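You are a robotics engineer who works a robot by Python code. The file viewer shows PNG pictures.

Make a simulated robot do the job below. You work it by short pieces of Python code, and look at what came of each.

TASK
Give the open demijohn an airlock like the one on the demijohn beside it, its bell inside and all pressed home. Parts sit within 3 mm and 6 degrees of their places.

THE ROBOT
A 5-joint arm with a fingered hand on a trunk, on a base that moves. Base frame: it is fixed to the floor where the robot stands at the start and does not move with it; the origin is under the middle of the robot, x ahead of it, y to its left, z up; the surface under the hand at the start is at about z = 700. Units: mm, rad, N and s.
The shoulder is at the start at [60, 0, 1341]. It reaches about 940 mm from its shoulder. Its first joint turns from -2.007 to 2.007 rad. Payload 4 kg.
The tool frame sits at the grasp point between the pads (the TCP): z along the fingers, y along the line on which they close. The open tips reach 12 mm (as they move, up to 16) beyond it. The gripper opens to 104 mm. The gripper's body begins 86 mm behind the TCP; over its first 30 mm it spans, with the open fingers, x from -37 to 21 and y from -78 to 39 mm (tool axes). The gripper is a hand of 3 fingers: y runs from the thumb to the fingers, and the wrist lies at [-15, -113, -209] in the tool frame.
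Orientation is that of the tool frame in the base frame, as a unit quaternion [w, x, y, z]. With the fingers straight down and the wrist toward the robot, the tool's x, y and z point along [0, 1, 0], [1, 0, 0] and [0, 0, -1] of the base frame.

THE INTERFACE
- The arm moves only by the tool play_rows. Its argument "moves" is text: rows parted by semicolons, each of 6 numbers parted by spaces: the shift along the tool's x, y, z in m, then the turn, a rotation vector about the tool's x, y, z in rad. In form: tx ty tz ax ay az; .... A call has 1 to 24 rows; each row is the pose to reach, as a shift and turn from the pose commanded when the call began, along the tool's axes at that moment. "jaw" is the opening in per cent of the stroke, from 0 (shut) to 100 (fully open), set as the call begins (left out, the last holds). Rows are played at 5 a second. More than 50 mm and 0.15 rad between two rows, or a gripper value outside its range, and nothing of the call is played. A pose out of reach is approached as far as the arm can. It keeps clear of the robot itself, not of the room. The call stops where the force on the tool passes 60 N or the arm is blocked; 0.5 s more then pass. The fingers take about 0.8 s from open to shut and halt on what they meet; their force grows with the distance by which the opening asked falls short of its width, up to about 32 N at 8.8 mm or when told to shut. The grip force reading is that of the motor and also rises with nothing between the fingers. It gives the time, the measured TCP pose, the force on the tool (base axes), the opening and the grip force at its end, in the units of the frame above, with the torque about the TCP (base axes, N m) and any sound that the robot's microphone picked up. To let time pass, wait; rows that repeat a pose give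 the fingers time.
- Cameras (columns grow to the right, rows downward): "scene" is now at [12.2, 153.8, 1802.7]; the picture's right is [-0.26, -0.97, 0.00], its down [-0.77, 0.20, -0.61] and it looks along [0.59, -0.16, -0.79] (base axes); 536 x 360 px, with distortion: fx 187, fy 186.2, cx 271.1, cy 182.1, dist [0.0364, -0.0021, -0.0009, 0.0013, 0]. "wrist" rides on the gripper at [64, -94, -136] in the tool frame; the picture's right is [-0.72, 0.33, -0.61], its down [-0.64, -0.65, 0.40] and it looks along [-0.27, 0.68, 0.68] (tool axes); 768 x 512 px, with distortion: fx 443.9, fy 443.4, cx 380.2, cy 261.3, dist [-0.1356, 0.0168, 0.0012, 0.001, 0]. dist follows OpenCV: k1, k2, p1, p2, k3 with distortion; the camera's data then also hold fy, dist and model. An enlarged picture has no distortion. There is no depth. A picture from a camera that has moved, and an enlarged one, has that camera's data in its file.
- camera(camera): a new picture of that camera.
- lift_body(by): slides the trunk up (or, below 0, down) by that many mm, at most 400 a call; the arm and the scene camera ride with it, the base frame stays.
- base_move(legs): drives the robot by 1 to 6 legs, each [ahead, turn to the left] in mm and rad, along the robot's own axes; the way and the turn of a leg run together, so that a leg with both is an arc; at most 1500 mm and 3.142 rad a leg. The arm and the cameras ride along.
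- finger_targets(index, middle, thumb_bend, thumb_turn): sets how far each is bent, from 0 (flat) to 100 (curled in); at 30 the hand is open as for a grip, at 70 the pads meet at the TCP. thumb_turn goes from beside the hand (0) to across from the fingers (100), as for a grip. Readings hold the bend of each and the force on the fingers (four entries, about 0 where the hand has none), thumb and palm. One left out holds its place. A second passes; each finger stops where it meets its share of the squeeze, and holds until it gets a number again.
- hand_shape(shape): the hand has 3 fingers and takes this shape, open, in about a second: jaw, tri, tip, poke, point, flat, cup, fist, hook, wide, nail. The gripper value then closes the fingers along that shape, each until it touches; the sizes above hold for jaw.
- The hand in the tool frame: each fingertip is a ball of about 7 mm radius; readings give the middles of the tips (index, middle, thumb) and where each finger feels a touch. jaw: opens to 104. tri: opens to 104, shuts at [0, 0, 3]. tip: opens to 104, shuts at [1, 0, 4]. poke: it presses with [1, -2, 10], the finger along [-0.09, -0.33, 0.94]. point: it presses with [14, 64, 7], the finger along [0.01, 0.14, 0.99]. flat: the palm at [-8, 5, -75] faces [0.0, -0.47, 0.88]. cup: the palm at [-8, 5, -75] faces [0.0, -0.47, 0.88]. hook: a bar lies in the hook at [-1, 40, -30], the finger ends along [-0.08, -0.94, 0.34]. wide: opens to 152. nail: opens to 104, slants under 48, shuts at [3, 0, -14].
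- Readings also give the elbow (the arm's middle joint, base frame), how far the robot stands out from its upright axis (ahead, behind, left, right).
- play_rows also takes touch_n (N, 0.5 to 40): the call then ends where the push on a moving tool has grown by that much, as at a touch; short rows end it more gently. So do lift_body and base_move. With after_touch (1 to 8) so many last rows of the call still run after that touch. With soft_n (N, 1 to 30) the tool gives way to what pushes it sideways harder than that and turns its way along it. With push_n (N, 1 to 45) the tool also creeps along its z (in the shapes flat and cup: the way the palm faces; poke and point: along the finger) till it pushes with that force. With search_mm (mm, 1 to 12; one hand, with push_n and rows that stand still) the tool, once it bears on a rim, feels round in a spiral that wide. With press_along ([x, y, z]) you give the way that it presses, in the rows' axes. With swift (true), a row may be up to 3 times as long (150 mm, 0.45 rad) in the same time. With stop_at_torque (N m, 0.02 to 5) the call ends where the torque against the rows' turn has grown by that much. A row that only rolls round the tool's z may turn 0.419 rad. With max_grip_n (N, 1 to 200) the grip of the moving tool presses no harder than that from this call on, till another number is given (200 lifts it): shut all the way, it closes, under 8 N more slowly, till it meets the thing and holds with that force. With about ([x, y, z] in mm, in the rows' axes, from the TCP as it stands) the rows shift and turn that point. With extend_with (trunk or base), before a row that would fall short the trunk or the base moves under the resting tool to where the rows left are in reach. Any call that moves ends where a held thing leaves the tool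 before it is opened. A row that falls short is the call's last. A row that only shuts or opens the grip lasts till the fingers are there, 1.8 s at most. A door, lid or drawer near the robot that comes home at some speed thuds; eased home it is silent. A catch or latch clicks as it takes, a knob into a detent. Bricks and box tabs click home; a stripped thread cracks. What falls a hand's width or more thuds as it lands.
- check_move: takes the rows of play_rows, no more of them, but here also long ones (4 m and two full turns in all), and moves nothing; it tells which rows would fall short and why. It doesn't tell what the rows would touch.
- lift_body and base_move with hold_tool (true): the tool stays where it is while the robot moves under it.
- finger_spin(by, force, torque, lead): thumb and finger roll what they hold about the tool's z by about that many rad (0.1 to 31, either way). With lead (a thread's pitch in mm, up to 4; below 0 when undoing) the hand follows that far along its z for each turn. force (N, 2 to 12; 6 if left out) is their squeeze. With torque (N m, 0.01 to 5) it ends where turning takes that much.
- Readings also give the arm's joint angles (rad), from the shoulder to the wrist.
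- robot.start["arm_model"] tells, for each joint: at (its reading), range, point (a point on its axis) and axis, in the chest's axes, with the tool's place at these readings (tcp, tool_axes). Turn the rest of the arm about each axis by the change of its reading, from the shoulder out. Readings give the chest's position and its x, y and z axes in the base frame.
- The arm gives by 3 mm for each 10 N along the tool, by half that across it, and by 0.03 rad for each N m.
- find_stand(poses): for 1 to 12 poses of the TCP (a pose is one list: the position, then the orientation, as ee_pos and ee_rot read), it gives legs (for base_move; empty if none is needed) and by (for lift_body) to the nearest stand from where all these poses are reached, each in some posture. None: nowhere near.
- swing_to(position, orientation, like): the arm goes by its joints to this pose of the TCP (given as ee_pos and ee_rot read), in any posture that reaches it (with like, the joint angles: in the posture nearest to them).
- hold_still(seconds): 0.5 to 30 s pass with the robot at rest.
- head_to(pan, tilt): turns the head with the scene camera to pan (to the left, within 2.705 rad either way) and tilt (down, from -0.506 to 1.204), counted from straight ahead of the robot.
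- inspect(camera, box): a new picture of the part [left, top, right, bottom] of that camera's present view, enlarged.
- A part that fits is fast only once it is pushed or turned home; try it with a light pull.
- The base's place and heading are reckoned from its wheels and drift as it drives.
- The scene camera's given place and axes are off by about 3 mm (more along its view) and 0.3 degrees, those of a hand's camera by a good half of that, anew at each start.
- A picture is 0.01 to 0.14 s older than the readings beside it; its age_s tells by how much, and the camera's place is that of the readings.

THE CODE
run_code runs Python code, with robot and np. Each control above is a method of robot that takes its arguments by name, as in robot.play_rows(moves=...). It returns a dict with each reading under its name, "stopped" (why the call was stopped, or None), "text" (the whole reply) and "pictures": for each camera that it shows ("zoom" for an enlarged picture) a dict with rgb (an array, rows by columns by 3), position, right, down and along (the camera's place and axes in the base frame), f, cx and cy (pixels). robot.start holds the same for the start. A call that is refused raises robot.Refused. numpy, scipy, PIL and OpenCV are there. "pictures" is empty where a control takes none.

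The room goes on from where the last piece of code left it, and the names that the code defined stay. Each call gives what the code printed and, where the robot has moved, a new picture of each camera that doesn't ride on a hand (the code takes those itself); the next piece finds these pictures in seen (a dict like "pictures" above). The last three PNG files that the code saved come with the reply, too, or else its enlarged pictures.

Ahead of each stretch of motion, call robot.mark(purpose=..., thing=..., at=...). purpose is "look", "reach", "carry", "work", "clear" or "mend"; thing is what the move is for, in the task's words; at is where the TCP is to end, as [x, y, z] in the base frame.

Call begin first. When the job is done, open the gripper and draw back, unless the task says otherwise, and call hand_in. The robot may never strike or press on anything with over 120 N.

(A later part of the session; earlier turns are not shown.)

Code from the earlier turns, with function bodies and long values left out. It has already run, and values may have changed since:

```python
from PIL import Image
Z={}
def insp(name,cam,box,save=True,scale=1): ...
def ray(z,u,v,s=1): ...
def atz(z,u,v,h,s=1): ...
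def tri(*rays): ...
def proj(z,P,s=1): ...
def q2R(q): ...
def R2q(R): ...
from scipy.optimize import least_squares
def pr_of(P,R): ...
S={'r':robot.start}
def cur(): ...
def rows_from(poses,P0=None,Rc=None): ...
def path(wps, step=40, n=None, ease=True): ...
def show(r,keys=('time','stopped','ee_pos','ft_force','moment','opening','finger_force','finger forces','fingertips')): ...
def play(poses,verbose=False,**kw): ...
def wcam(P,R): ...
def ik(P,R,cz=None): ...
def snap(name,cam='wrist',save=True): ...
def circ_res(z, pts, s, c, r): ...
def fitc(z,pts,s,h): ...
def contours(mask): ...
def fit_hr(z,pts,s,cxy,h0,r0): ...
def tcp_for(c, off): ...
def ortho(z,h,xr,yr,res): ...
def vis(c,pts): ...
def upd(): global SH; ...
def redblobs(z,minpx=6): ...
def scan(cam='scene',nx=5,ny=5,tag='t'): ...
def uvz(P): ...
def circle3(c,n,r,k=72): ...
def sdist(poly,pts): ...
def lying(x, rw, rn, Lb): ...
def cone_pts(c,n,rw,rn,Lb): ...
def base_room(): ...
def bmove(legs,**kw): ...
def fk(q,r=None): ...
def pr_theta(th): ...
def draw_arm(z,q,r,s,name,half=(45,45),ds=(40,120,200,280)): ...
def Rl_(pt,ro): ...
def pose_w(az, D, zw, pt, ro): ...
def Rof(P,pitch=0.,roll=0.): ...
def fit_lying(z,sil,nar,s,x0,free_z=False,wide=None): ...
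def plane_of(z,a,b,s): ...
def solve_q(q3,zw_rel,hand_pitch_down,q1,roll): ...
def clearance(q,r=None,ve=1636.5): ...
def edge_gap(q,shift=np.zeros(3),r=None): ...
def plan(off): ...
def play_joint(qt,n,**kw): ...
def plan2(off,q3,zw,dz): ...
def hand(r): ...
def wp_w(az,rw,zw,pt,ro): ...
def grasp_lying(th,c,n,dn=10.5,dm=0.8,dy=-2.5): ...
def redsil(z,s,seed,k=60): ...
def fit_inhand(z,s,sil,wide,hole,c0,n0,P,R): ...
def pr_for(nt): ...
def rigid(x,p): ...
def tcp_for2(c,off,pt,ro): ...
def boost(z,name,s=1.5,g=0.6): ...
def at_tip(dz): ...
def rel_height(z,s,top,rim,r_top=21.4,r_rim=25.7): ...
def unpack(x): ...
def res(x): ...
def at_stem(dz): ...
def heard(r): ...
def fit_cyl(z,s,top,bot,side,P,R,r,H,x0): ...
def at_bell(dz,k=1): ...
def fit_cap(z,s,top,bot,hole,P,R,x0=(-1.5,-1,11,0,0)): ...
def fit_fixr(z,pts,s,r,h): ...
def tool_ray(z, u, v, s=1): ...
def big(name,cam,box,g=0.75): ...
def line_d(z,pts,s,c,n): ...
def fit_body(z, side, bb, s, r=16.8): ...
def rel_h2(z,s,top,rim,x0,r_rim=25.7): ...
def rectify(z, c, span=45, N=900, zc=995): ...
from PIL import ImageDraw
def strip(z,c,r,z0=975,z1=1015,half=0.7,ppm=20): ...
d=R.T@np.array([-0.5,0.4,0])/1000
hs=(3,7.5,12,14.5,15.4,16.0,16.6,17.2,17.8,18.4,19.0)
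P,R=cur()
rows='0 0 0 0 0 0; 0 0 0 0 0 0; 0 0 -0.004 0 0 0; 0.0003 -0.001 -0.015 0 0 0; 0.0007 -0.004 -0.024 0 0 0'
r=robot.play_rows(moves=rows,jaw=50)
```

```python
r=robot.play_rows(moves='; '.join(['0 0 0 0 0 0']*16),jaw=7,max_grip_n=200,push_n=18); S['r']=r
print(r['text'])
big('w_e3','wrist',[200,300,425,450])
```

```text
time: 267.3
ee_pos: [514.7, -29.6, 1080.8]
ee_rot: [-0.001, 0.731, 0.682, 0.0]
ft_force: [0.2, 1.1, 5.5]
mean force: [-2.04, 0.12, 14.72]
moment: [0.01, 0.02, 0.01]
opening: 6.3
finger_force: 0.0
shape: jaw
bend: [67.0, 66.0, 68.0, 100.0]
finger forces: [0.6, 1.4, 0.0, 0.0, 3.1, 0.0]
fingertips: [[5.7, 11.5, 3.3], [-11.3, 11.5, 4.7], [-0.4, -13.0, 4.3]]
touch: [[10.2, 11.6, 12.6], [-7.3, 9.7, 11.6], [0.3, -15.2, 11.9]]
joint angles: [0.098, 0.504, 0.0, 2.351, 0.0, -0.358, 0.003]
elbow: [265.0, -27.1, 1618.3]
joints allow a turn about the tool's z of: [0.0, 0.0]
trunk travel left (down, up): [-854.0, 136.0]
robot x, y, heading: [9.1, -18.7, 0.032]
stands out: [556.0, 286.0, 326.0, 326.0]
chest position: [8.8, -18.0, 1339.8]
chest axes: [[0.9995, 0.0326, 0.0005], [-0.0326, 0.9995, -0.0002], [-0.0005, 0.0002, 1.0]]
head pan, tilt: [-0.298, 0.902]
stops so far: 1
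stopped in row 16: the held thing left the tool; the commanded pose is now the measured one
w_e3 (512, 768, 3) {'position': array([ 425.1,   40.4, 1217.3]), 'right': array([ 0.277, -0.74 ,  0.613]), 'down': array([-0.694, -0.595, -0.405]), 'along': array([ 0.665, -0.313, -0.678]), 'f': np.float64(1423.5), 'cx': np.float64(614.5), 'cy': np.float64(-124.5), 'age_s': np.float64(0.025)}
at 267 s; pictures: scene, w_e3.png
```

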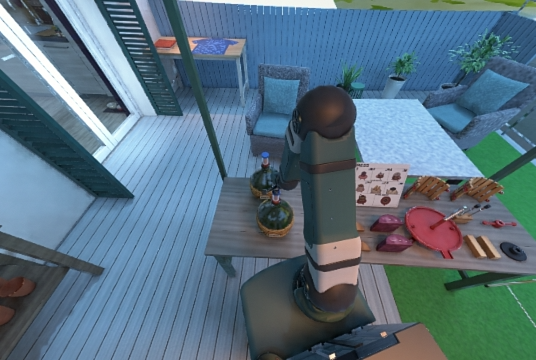

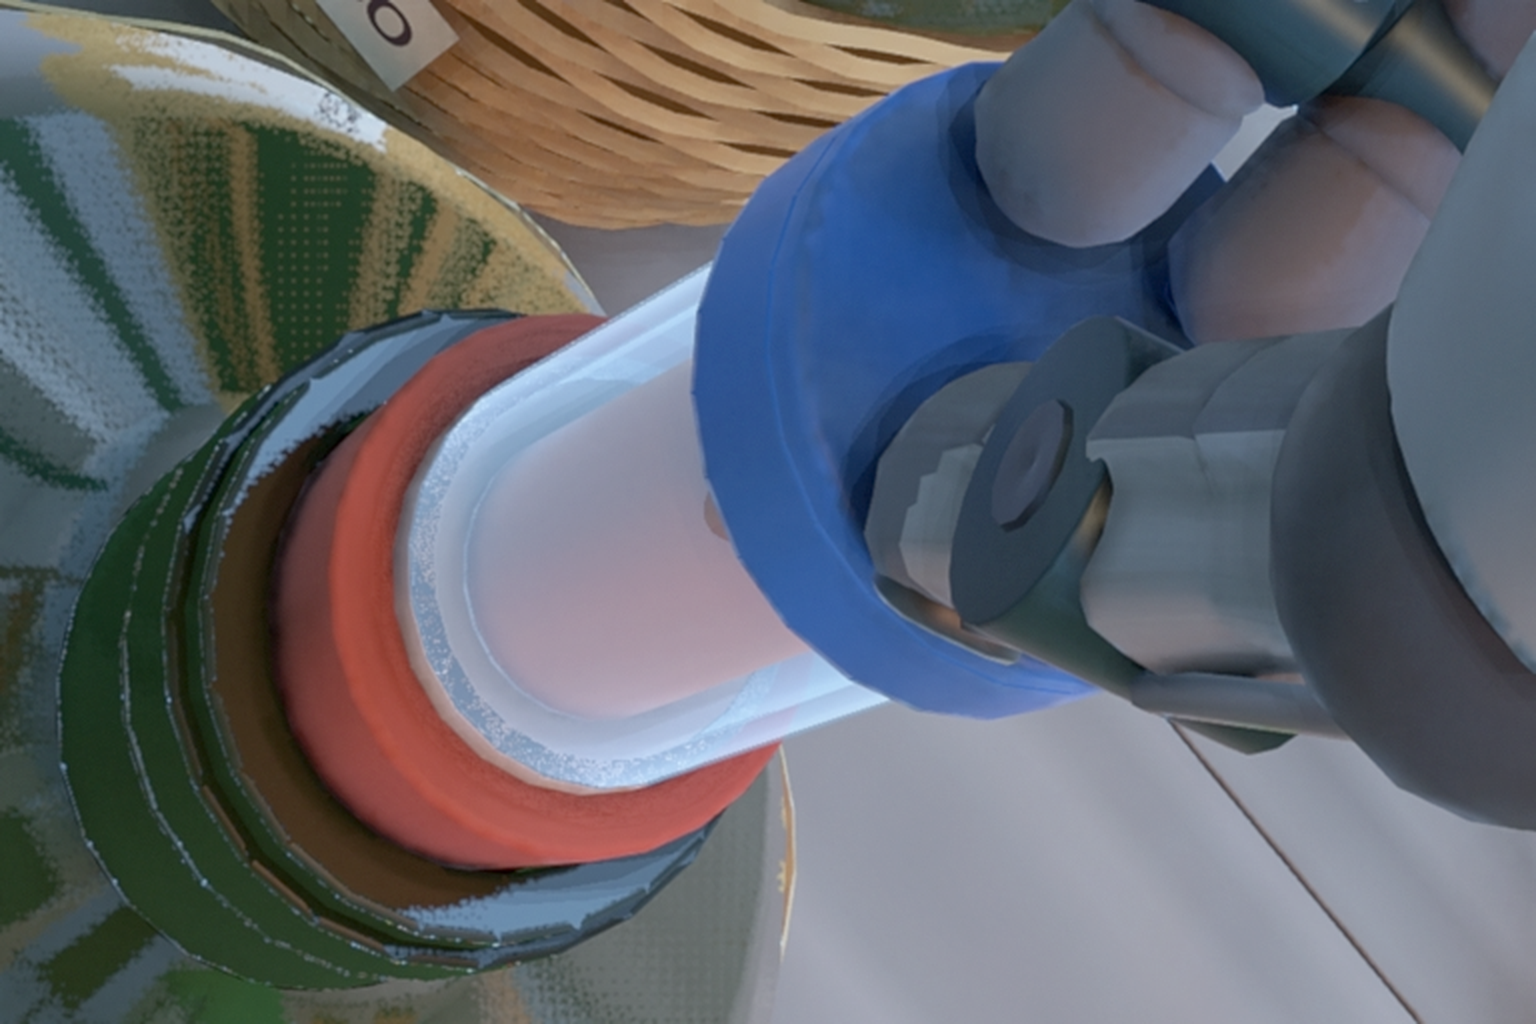

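```python
import linecache
fn=big.__code__.co_filename; print(fn, rel_height.__code__.co_filename, fit_cyl.__code__.co_filename)
pre=fn.rstrip('0123456789>')
mine=[k for k in linecache.cache if k.startswith(pre)]
print(len(mine))
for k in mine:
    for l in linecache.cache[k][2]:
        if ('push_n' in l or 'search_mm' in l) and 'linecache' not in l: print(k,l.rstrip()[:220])
for k,v in list(globals().items()):
    if isinstance(v,dict) and isinstance(v.get('text'),str) and 'heard' in v['text']: print(k,v.get('time'),heard(v))
```

```text
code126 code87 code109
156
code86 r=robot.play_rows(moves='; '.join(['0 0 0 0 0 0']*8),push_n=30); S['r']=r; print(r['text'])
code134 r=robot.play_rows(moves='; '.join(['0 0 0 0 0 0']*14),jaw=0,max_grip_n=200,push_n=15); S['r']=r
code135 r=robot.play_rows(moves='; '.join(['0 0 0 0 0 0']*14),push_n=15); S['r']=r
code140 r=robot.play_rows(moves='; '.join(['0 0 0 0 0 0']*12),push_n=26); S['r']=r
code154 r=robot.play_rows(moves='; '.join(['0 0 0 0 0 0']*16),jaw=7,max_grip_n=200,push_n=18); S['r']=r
at 267 s; pictures: none, as the robot has not moved
```

```python
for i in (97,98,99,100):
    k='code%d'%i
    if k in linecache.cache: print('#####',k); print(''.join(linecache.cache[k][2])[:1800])
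ims=[]
for nme in ['bd31','bd32','bd33']:
    im,el,D=rectify(Z[nme],(517.5,-32.5),45,600,1010); I=Image.fromarray(im); ImageDraw.Draw(I).text((5,5),'%s el %.1f D %.0f'%(nme,el,D),fill=(255,255,0)); ims.append(np.array(I))
Image.fromarray(np.hstack(ims)).save('cmp.png')
```

```text
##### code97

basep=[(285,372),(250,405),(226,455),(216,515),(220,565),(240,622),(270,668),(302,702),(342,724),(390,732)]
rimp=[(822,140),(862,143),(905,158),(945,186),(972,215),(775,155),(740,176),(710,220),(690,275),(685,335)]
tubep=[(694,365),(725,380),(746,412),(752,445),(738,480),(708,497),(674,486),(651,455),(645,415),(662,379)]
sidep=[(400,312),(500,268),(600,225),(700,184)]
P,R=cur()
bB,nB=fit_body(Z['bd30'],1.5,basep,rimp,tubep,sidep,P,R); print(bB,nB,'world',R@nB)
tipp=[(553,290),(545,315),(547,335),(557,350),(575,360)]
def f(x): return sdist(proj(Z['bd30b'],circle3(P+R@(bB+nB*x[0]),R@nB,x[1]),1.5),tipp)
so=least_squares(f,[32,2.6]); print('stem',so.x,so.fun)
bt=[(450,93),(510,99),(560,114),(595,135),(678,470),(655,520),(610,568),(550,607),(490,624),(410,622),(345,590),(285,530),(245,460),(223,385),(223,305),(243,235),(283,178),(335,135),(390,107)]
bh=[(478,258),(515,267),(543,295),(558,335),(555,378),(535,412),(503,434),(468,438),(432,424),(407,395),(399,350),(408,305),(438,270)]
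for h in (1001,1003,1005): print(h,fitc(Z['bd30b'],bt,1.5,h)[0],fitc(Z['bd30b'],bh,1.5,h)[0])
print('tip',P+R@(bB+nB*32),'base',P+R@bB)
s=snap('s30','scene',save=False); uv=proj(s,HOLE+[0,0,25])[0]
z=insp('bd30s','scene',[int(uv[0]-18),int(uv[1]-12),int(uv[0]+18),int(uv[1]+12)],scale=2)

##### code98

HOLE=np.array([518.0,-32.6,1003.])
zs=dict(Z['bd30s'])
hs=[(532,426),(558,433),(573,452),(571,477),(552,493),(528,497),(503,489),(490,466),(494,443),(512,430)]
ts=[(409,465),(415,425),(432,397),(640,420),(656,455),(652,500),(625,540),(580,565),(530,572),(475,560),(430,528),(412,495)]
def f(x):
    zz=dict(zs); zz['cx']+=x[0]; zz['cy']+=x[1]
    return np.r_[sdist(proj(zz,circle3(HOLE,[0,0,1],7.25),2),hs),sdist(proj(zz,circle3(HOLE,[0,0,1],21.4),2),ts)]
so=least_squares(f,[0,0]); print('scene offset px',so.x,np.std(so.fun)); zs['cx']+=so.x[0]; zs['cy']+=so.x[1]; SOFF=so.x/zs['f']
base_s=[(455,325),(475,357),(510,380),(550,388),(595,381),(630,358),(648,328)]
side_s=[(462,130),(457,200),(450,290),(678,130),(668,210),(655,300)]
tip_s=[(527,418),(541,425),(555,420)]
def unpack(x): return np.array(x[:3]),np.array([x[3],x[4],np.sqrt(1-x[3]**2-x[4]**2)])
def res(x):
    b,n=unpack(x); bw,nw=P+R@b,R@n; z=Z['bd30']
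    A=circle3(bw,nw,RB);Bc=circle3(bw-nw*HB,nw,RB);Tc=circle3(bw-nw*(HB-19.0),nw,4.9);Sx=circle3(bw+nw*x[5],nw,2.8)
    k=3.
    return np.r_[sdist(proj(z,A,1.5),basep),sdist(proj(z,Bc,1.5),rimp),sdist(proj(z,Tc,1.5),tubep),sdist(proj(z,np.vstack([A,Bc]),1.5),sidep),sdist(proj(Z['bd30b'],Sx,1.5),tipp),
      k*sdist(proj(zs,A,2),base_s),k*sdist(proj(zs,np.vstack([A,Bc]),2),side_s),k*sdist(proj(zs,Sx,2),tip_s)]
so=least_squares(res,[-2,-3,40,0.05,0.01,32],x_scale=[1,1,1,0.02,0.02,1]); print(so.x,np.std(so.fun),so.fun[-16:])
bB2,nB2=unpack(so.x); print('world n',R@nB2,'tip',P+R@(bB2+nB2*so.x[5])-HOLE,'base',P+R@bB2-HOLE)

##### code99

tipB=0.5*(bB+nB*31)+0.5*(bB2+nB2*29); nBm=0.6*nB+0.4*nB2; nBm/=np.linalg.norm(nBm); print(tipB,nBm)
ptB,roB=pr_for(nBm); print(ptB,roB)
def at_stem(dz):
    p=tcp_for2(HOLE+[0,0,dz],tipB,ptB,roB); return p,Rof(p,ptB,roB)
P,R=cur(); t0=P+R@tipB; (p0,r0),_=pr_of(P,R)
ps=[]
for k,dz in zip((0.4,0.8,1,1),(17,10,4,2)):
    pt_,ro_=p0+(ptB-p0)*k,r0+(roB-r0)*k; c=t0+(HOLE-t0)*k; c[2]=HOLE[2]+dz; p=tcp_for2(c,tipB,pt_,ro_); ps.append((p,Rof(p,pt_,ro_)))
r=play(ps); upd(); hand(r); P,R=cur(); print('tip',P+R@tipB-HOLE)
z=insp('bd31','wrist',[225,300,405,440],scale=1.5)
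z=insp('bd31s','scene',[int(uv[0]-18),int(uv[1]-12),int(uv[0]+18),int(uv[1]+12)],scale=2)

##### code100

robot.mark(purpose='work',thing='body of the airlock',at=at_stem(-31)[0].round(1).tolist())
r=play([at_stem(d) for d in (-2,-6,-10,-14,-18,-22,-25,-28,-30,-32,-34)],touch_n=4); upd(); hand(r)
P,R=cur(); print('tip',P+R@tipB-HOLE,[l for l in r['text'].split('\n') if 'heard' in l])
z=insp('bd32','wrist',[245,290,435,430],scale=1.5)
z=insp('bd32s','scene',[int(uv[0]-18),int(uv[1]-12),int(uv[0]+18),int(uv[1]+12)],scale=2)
at 267 s; pictures: cmp.png
```

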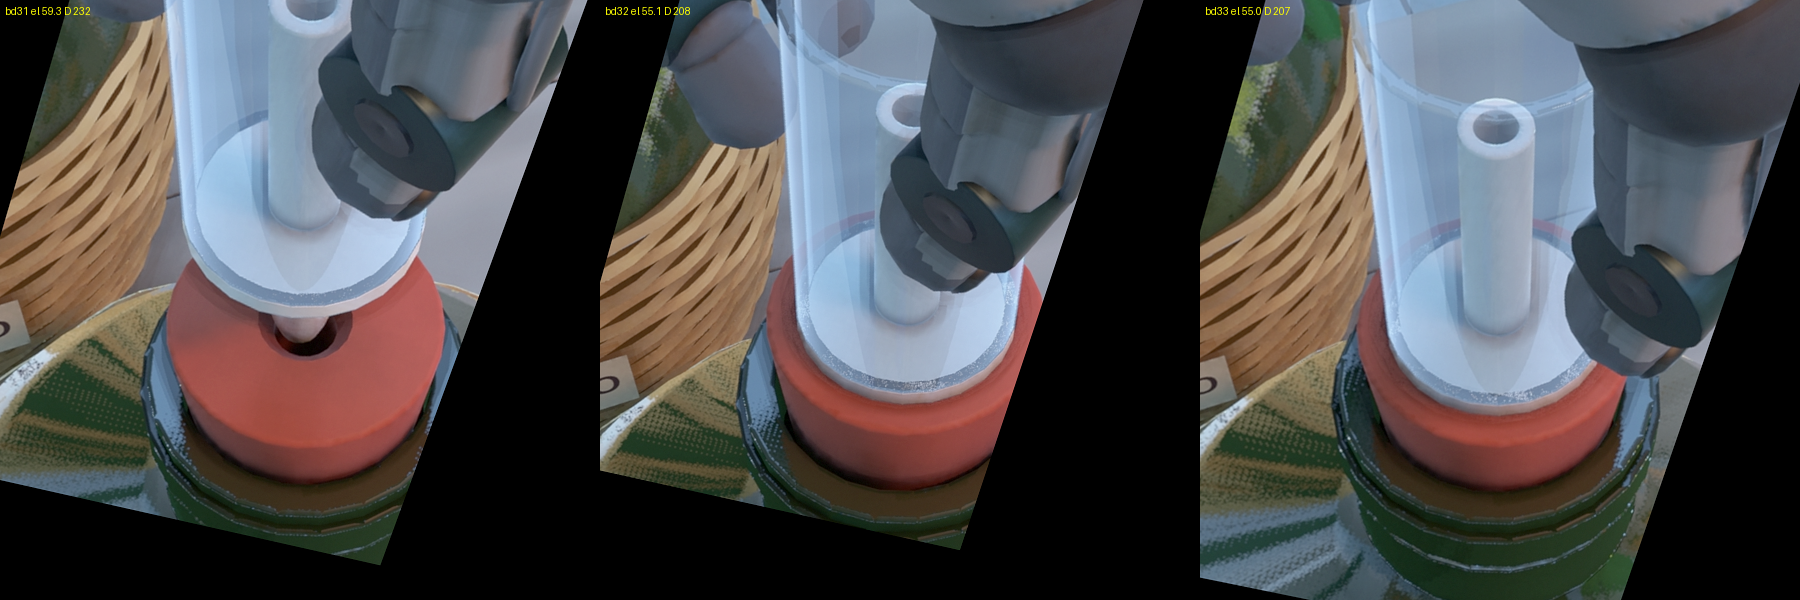

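```python
rows='; '.join(['0 -0.0003 0 0 0 0','0 -0.0006 0 0 0 0']+['0 -0.0008 0 0 0 0']*8)
r=robot.play_rows(moves=rows,push_n=38); S['r']=r
print(r['text'])
big('w_e4','wrist',[200,300,425,450])
```

```text
time: 269.8
ee_pos: [515.1, -29.5, 1080.4]
ee_rot: [0.001, 0.732, 0.681, 0.005]
ft_force: [-3.4, -2.0, 36.6]
mean force: [-2.7, -0.05, 37.4]
moment: [0.16, 0.16, -0.02]
opening: 7.1
finger_force: 0.1
shape: jaw
bend: [66.0, 68.0, 67.0, 100.0]
finger forces: [15.3, 0.0, 0.0, 0.0, 21.2, 0.0]
fingertips: [[5.7, 11.5, 3.3], [-10.8, 10.7, 3.3], [-1.0, -12.5, 2.8]]
touch: [[9.2, 11.3, 12.4], -, [0.2, -17.4, 12.3]]
joint angles: [0.098, 0.515, 0.0, 2.346, 0.0, -0.37, 0.009]
elbow: [267.5, -27.7, 1618.5]
joints allow a turn about the tool's z of: [0.0, 0.0]
trunk travel left (down, up): [-854.0, 136.0]
robot x, y, heading: [9.1, -18.7, 0.032]
stands out: [556.0, 286.0, 326.0, 326.0]
chest position: [5.5, -17.4, 1341.1]
chest axes: [[0.9995, 0.0325, 0.0026], [-0.0325, 0.9995, 0.0], [-0.0026, 0.0, 1.0]]
head pan, tilt: [-0.298, 0.902]
stops so far: 1
w_e4 (512, 768, 3) {'position': array([ 425.8,   39.9, 1215.8]), 'right': array([ 0.268, -0.744,  0.611]), 'down': array([-0.694, -0.59 , -0.413]), 'along': array([ 0.668, -0.313, -0.675]), 'f': np.float64(1423.5), 'cx': np.float64(614.5), 'cy': np.float64(-124.5), 'age_s': np.float64(0.033)}
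at 270 s; pictures: scene, w_e4.png
```

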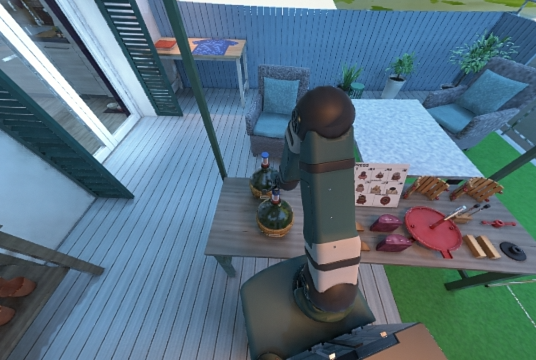

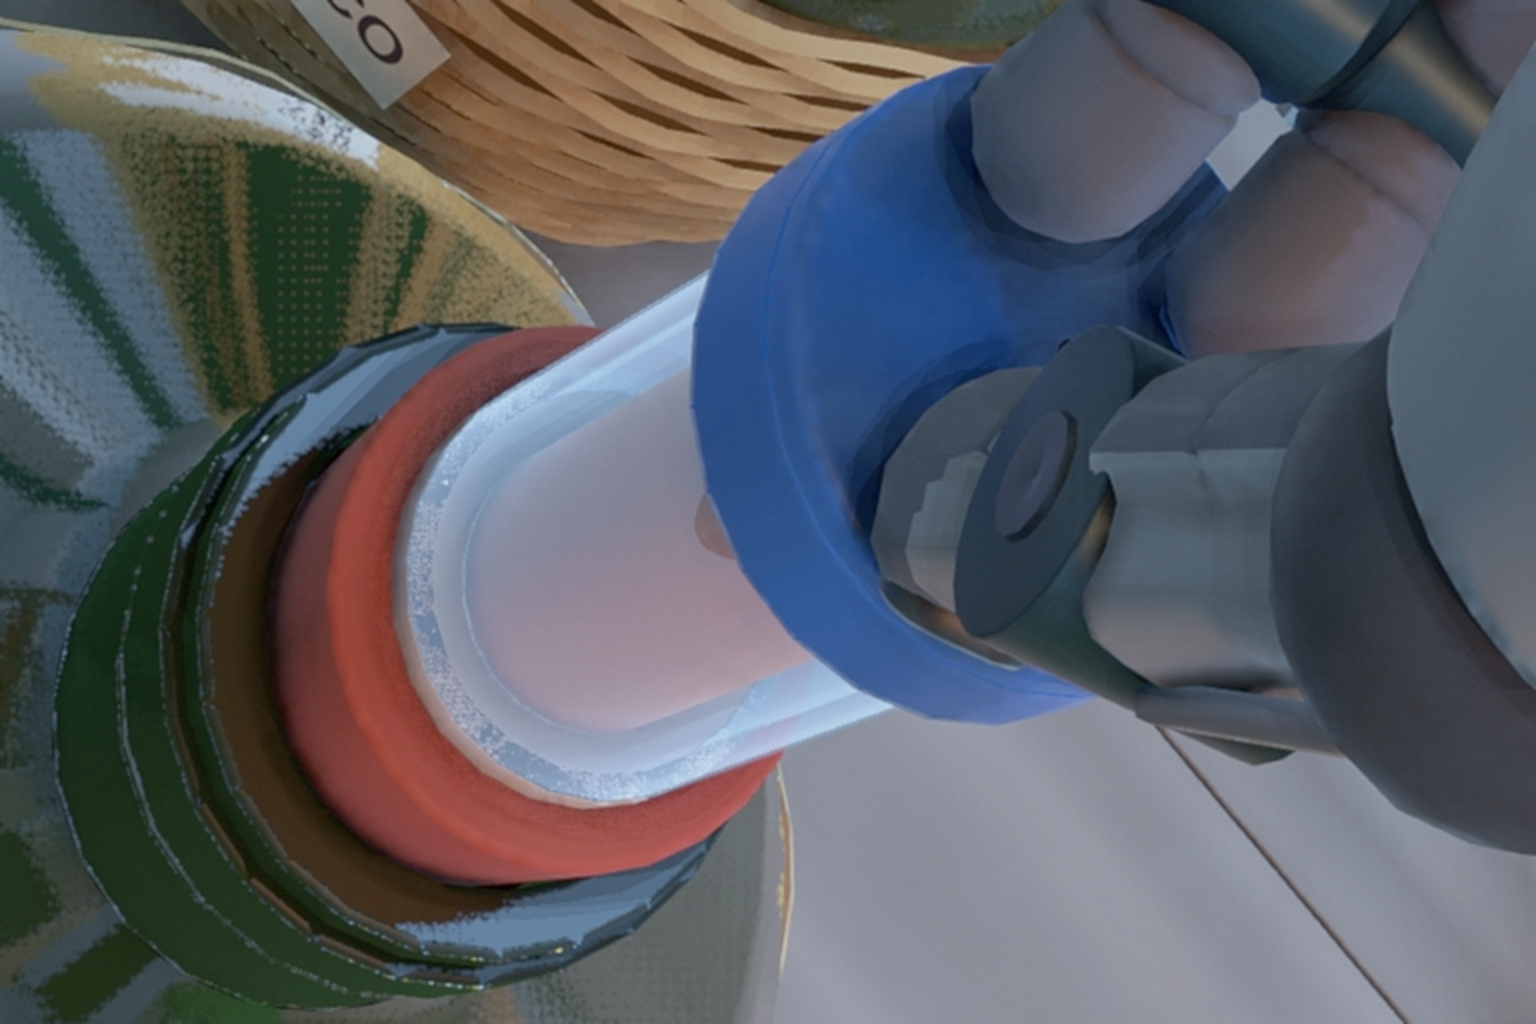

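```python
P,R=cur()
robot.mark(purpose='clear',thing='airlock cap',at=[float(P[0]),float(P[1]),1089.])
up=R.T@np.array([0,0,1.])
rows='; '.join('%.5f %.5f %.5f 0 0 0'%tuple(up*h/1000) for h in (5,12,19,22))
r=robot.play_rows(moves=rows); S['r']=r; show(r); print(heard(r))
z=insp('w_e5','wrist',[200,300,425,450],False)
ims=[]
for nme in ['w_d3','w_e2','w_e5']:
    im,el,D=rectify(Z[nme],(517.5,-32.5),55,1100,1020); I=Image.fromarray(im[:,270:830]); ImageDraw.Draw(I).text((5,5),'%s el %.1f D %.0f'%(nme,el,D),fill=(255,255,0)); ims.append(np.array(I))
Image.fromarray(np.hstack(ims)).save('cmp.png')
```

```text
time=271.1; stopped=None; ee_pos=[514.6, -29.9, 1087.9]; ft_force=[-0.5, 1.0, 0.1]; moment=[0.02, -0.01, 0.0]; opening=7.4; finger_force=0.2; finger forces=[0.1, 0.0, 0.0, 0.0, 0.0, 0.0]; fingertips=[[5.9, 9.7, 3.4], [-10.3, 11.3, 3.8], [0.6, -11.7, 3.2]]
  tool z [ 0.002  0.004 -1.   ] y [ 0.998 -0.066  0.001] chest z 1340.0
[]
w_e5 (512, 768, 3) {'position': array([ 426.9,   40.5, 1225. ]), 'right': array([ 0.276, -0.742,  0.611]), 'down': array([-0.696, -0.593, -0.405]), 'along': array([ 0.662, -0.314, -0.68 ]), 'f': np.float64(1423.5), 'cx': np.float64(614.5), 'cy': np.float64(-124.5), 'age_s': np.float64(0.037)}
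at 271 s; pictures: scene, cmp.png
```

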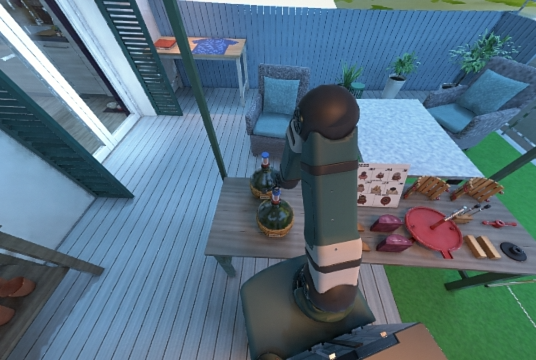

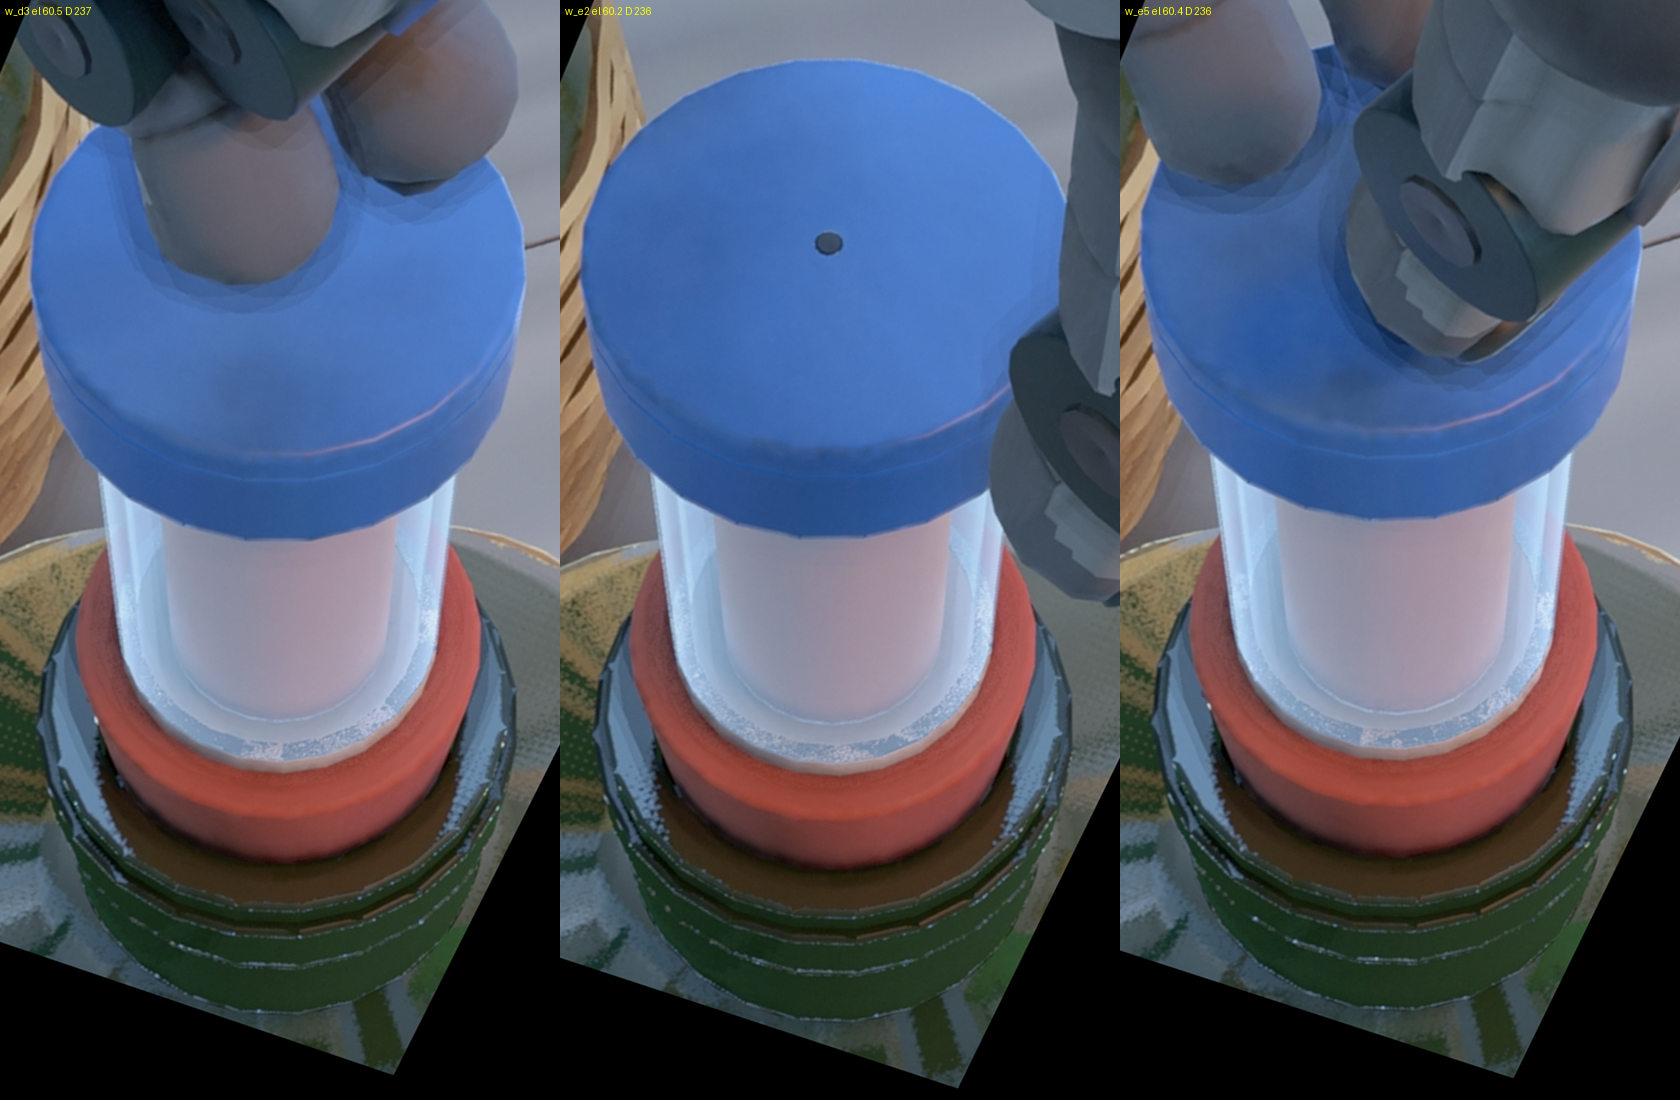

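```python
z=Z['w_c4']
im=Image.fromarray(np.clip((z['rgb']/255.)**0.55*255,0,255).astype('uint8')).crop((280,130,680,490)).resize((1400,1260),Image.LANCZOS); im.save('hand_w.png')
im=Image.fromarray(np.clip((Z['w_c1']['rgb']/255.)**0.55*255,0,255).astype('uint8')).crop((280,130,680,490)).resize((1400,1260),Image.LANCZOS); im.save('hand_w2.png')
th=[]
for k in ['arm1','fa1','fa2','gap1','gap2','bs9','tips_w','nk19s','bd28s','bl38s','as34s','bd32s']:
    I=Image.fromarray(Z[k]['rgb']).resize((400,267)); ImageDraw.Draw(I).text((5,5),k,fill=(255,255,0)); th.append(np.array(I))
Image.fromarray(np.vstack([np.hstack(th[i:i+4]) for i in (0,4,8)])).save('old.png')
```

```text
at 271 s; pictures: hand_w.png, hand_w2.png, old.png
```

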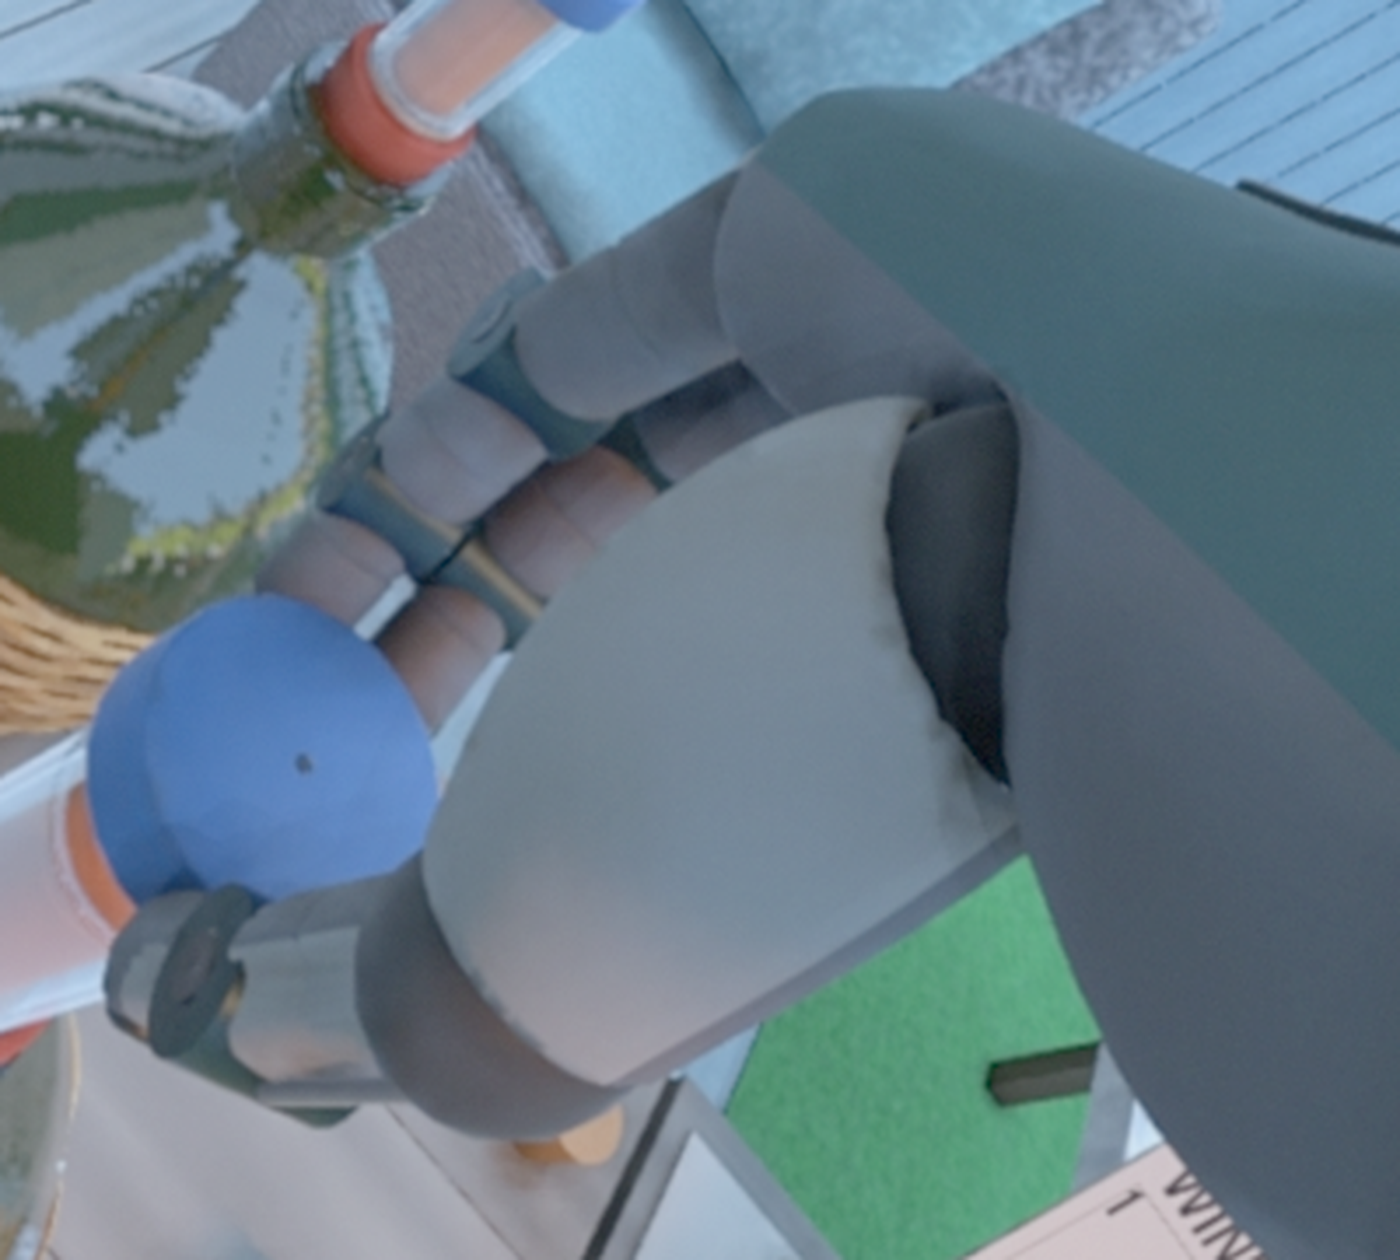

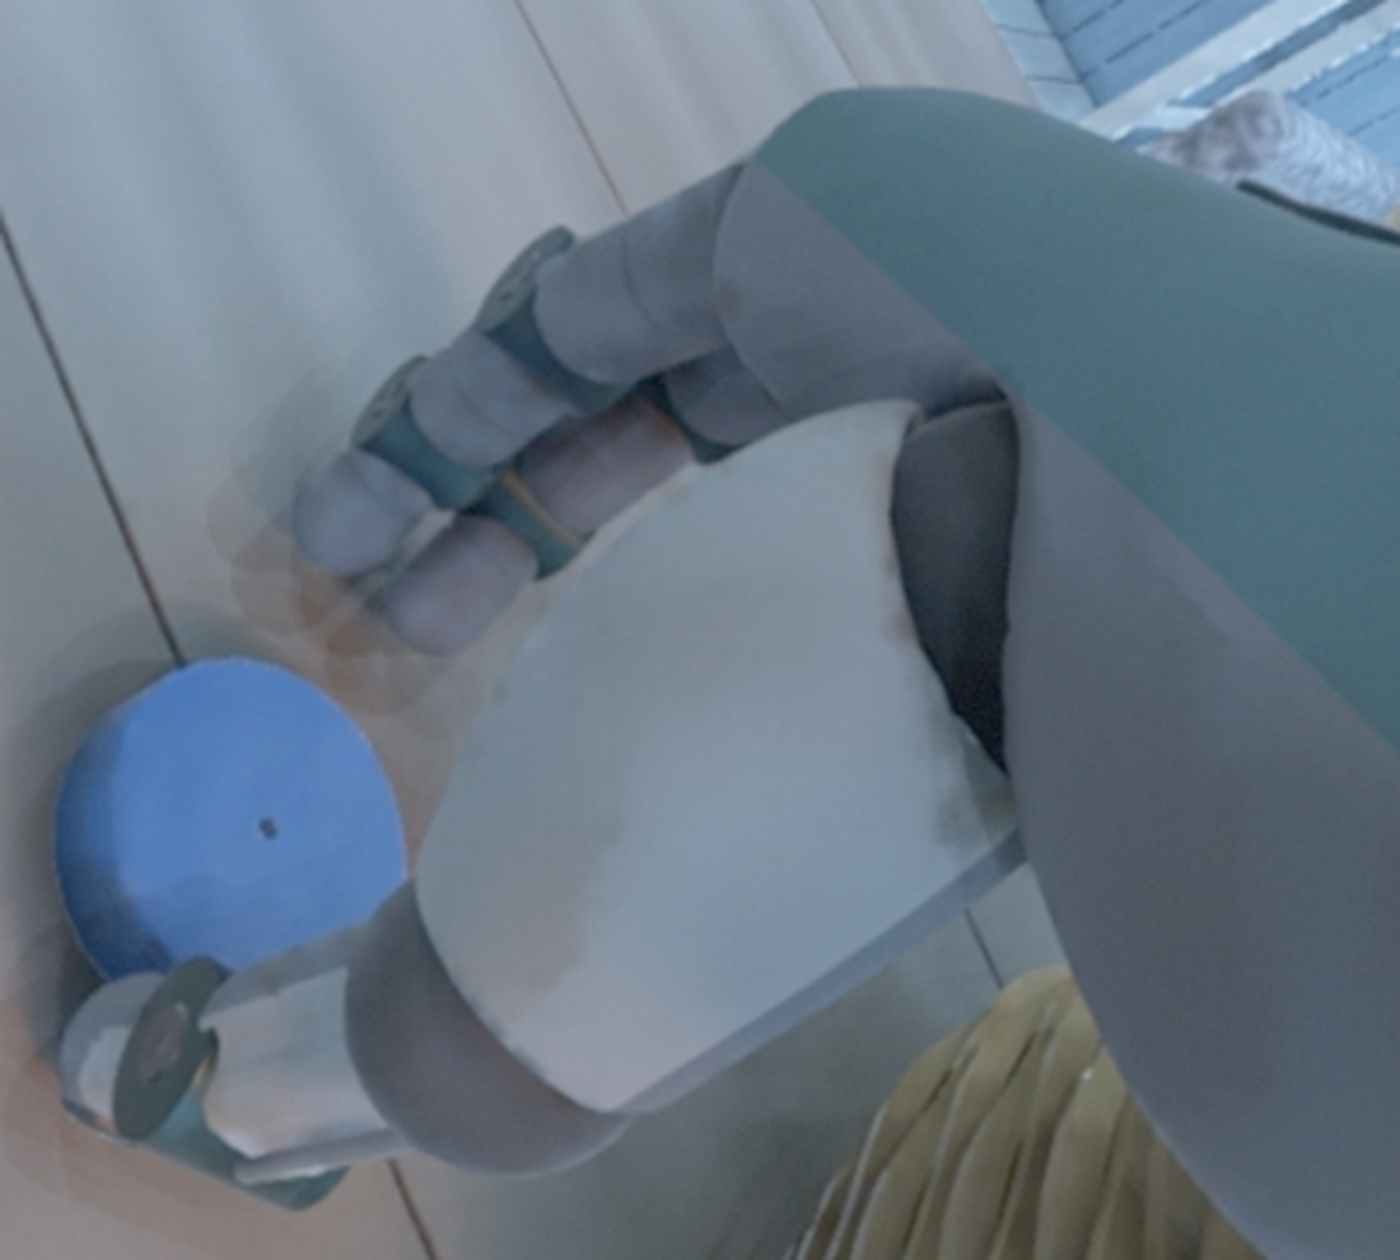

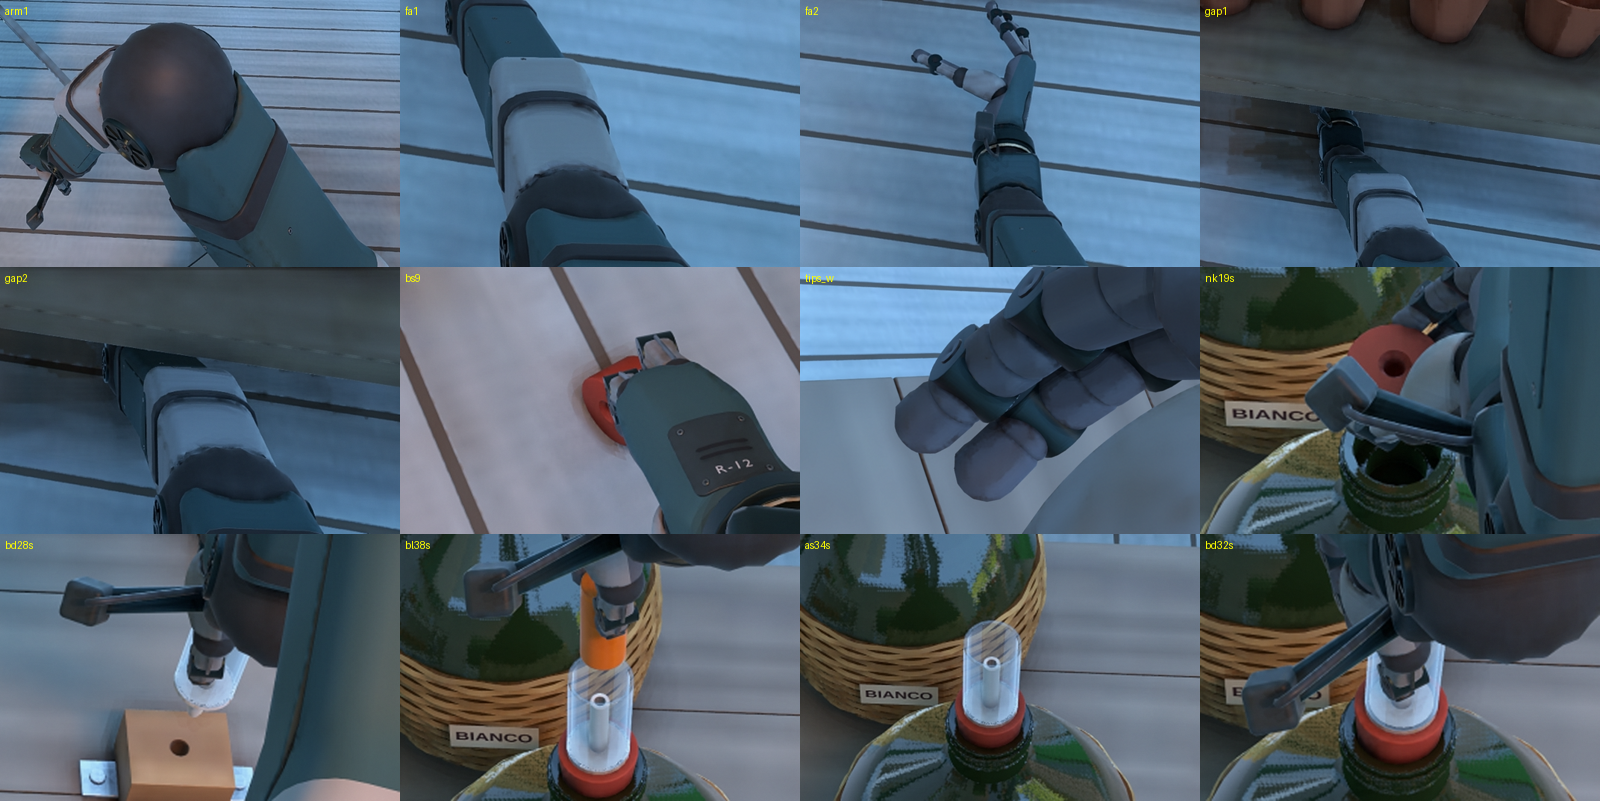

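```python
I=Image.fromarray(np.clip((Z['fa2']['rgb']/255.)**0.6*255,0,255).astype('uint8')).crop((120,0,360,200)).resize((1200,1000),Image.LANCZOS); I.save('fa2c.png')
CAMT=np.array([64,-94,-136.]); cr=np.array([-0.72,0.33,-0.61]); cd=np.array([-0.64,-0.65,0.40]); ca=np.array([-0.27,0.68,0.68])
U_,_,Vt=np.linalg.svd(np.stack([cr,cd,ca],1)); Mc=U_@Vt
zt=dict(Z['w_c4']); zt.update(position=CAMT,right=Mc[:,0],down=Mc[:,1],along=Mc[:,2])
def tx(u,v,x=0):
    o,d=ray(zt,280+(u+0.5)/3.5-0.5,130+(v+0.5)/3.5-0.5); return (o+d*(x-o[0])/d[0]).round(1)
print('thumb IP hub',tx(200,968,9),tx(200,968,8))
print('index DIP hub',tx(345,455,15),'PIP hub',tx(497,315,15))
def sph(pts,x=0):
    rs=[ray(zt,280+(u+0.5)/3.5-0.5,130+(v+0.5)/3.5-0.5) for u,v in pts]
    def f(p): 
        c=np.array([x,p[0],p[1]]); return [np.linalg.norm(np.cross(c-o,d/np.linalg.norm(d)))-p[2] for o,d in rs]
    so=least_squares(f,[-35,-45,12]); return so.x.round(1),np.std(so.fun).round(2)
print('thumb MCP ball',sph([(420,850),(380,895),(358,945),(358,1000),(378,1060),(420,1110),(480,1138),(550,1135),(610,1105)]))
for p in [(440,790),(480,705),(540,610),(620,525),(700,465),(800,415),(900,397)]: print(p,tx(*p,0),tx(*p,8))
for p in [(740,360),(715,270),(750,160),(790,410)]: print('palm end',p,tx(*p,6),tx(*p,15))
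```

```text
thumb IP hub [  9.  -36.  -18.3] [  8.  -35.  -16.2]
index DIP hub [15.  33.4 -8.5] PIP hub [ 15.   43.9 -31.5]
thumb MCP ball (array([-37.5, -49.7,  11.6]), np.float64(0.07))
(440, 790) [  0.  -13.6 -30.9] [  8.  -23.6 -44. ]
(480, 705) [  0.   -3.7 -32.4] [  8.  -15.  -45.3]
(540, 610) [  0.    7.  -36.9] [  8.   -5.6 -49.3]
(620, 525) [  0.   14.6 -45.6] [  8.    1.  -56.9]
(700, 465) [  0.   17.7 -55.3] [  8.    3.7 -65.4]
(800, 415) [  0.   17.2 -67.4] [  8.    3.3 -76. ]
(900, 397) [  0.   12.  -78.9] [  8.   -1.2 -86. ]
palm end (740, 360) [  6.   21.  -64.6] [ 15.    3.2 -75.7]
palm end (715, 270) [  6.   42.1 -57. ] [ 15.   21.  -69.3]
palm end (750, 160) [  6.   64.  -57.7] [ 15.   39.5 -69.9]
palm end (790, 410) [  6.    8.3 -72.6] [ 15.   -7.5 -82.4]
at 271 s; pictures: fa2c.png
```

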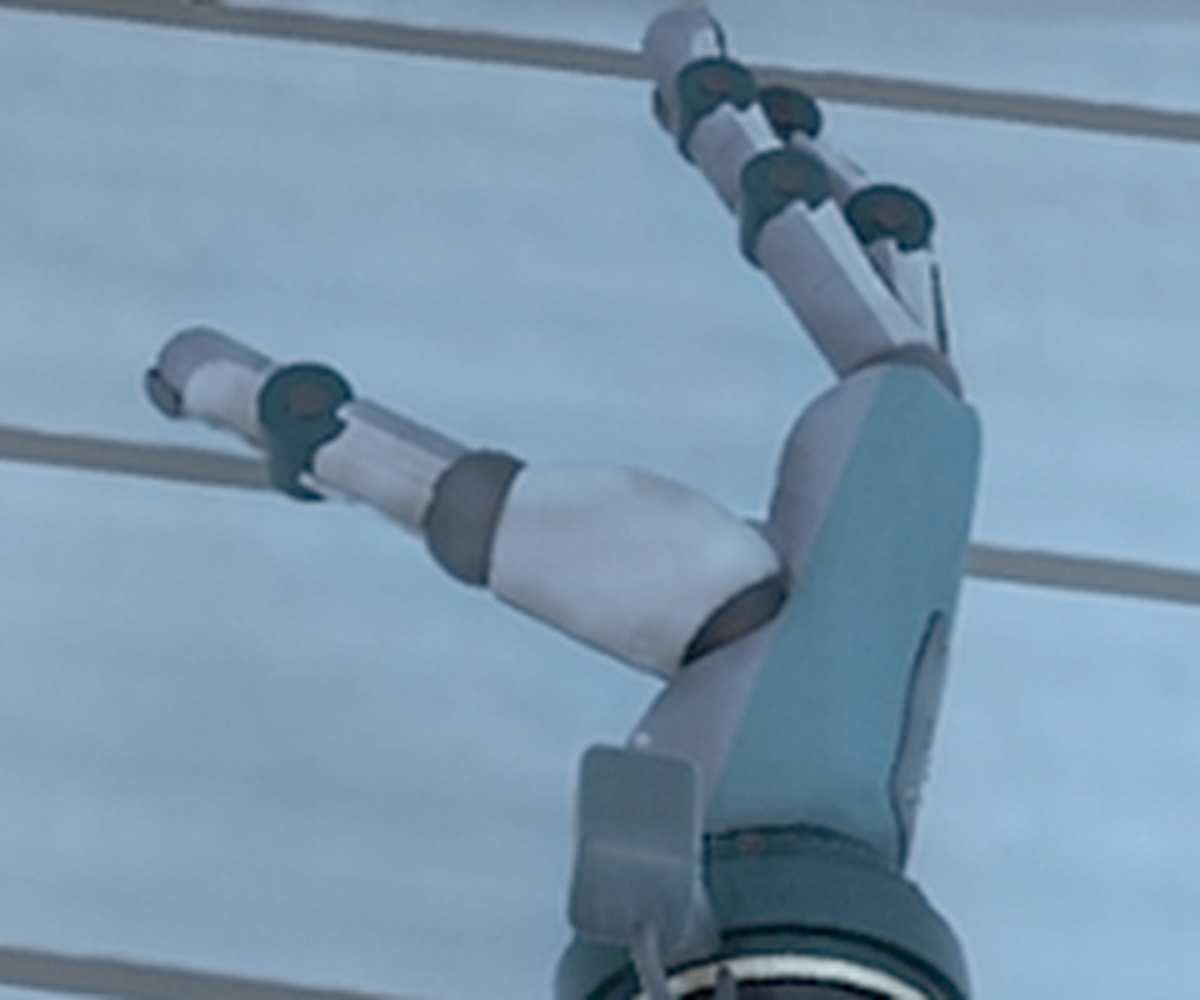

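```python
upd()
NT=np.array([0.5,-0.077,0.863]); NT/=np.linalg.norm(NT)
ptS,roS=pr_for(NT); print(ptS,roS)
MID=np.array([2.0,-0.7,3.8])
AX=np.array([517.8,-32.6])
def at_h(h,f=1.0,ax=None):
    ax=AX if ax is None else ax
    p=tcp_for2([ax[0],ax[1],h],MID,ptS*f,roS*f); return p,Rof(p,ptS*f,roS*f)
p,Rr=at_h(1012); print(p,Rr,Rr@NT,ik(p,Rr))
for nm,q in dict(cam=[64,-94,-136],wr=[-15,-113,-209],idx=[6,23,3.8],mid=[-11,20,4.3],th=[0,-24,3],mcp=[0,-37.5,-49.7],bulge=[3,-28,-66],palm=[-8,5,-75]).items():
    w=p+Rr@np.array(q); print(nm,w.round(1),'r',np.linalg.norm(w[:2]-AX).round(1))
P,R=cur()
ps=[(P+[0,0,4],R)]+[at_h(h,f) for h,f in [(1091,0.15),(1092,0.38),(1091,0.62),(1087,0.85),(1078,1.0),(1066,1.0),(1056,1.0)]]
print(robot.check_move(moves=rows_from(ps+[at_h(h) for h in (1040,1025,1008)]))['text'])
```

```text
-0.2270591410052428 -0.7107202262833965
Traceback (most recent call last):
  File "code162", line 8, in at_h
    p=tcp_for2([ax[0],ax[1],h],MID,ptS*f,roS*f); return p,Rof(p,ptS*f,roS*f)
  File "code80", line 16, in tcp_for2
    for _ in range(5): P=np.array(c,float)-Rof(P,pt,ro)@np.array(off,float)
                                           ~~~^^^^^^^^^
  File "code45", line 10, in Rof
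    Rl=Rl_(pitch,roll); off=-(Rl@WR)[1]; d=np.array(P[:2])-SH
  File "code45", line 2, in Rl_
    def Rl_(pt,ro): return Rot.from_rotvec([0,pt,0]).as_matrix()@Rot.from_rotvec(AX*ro).as_matrix()@R0
                                                                 ~~~~~~~~~~~~~~~^^^^^^^
ValueError: Expected `rot_vec` to have shape (3,) or (N, 3), got (2,)
at 271 s; pictures: none, as the robot has not moved
```

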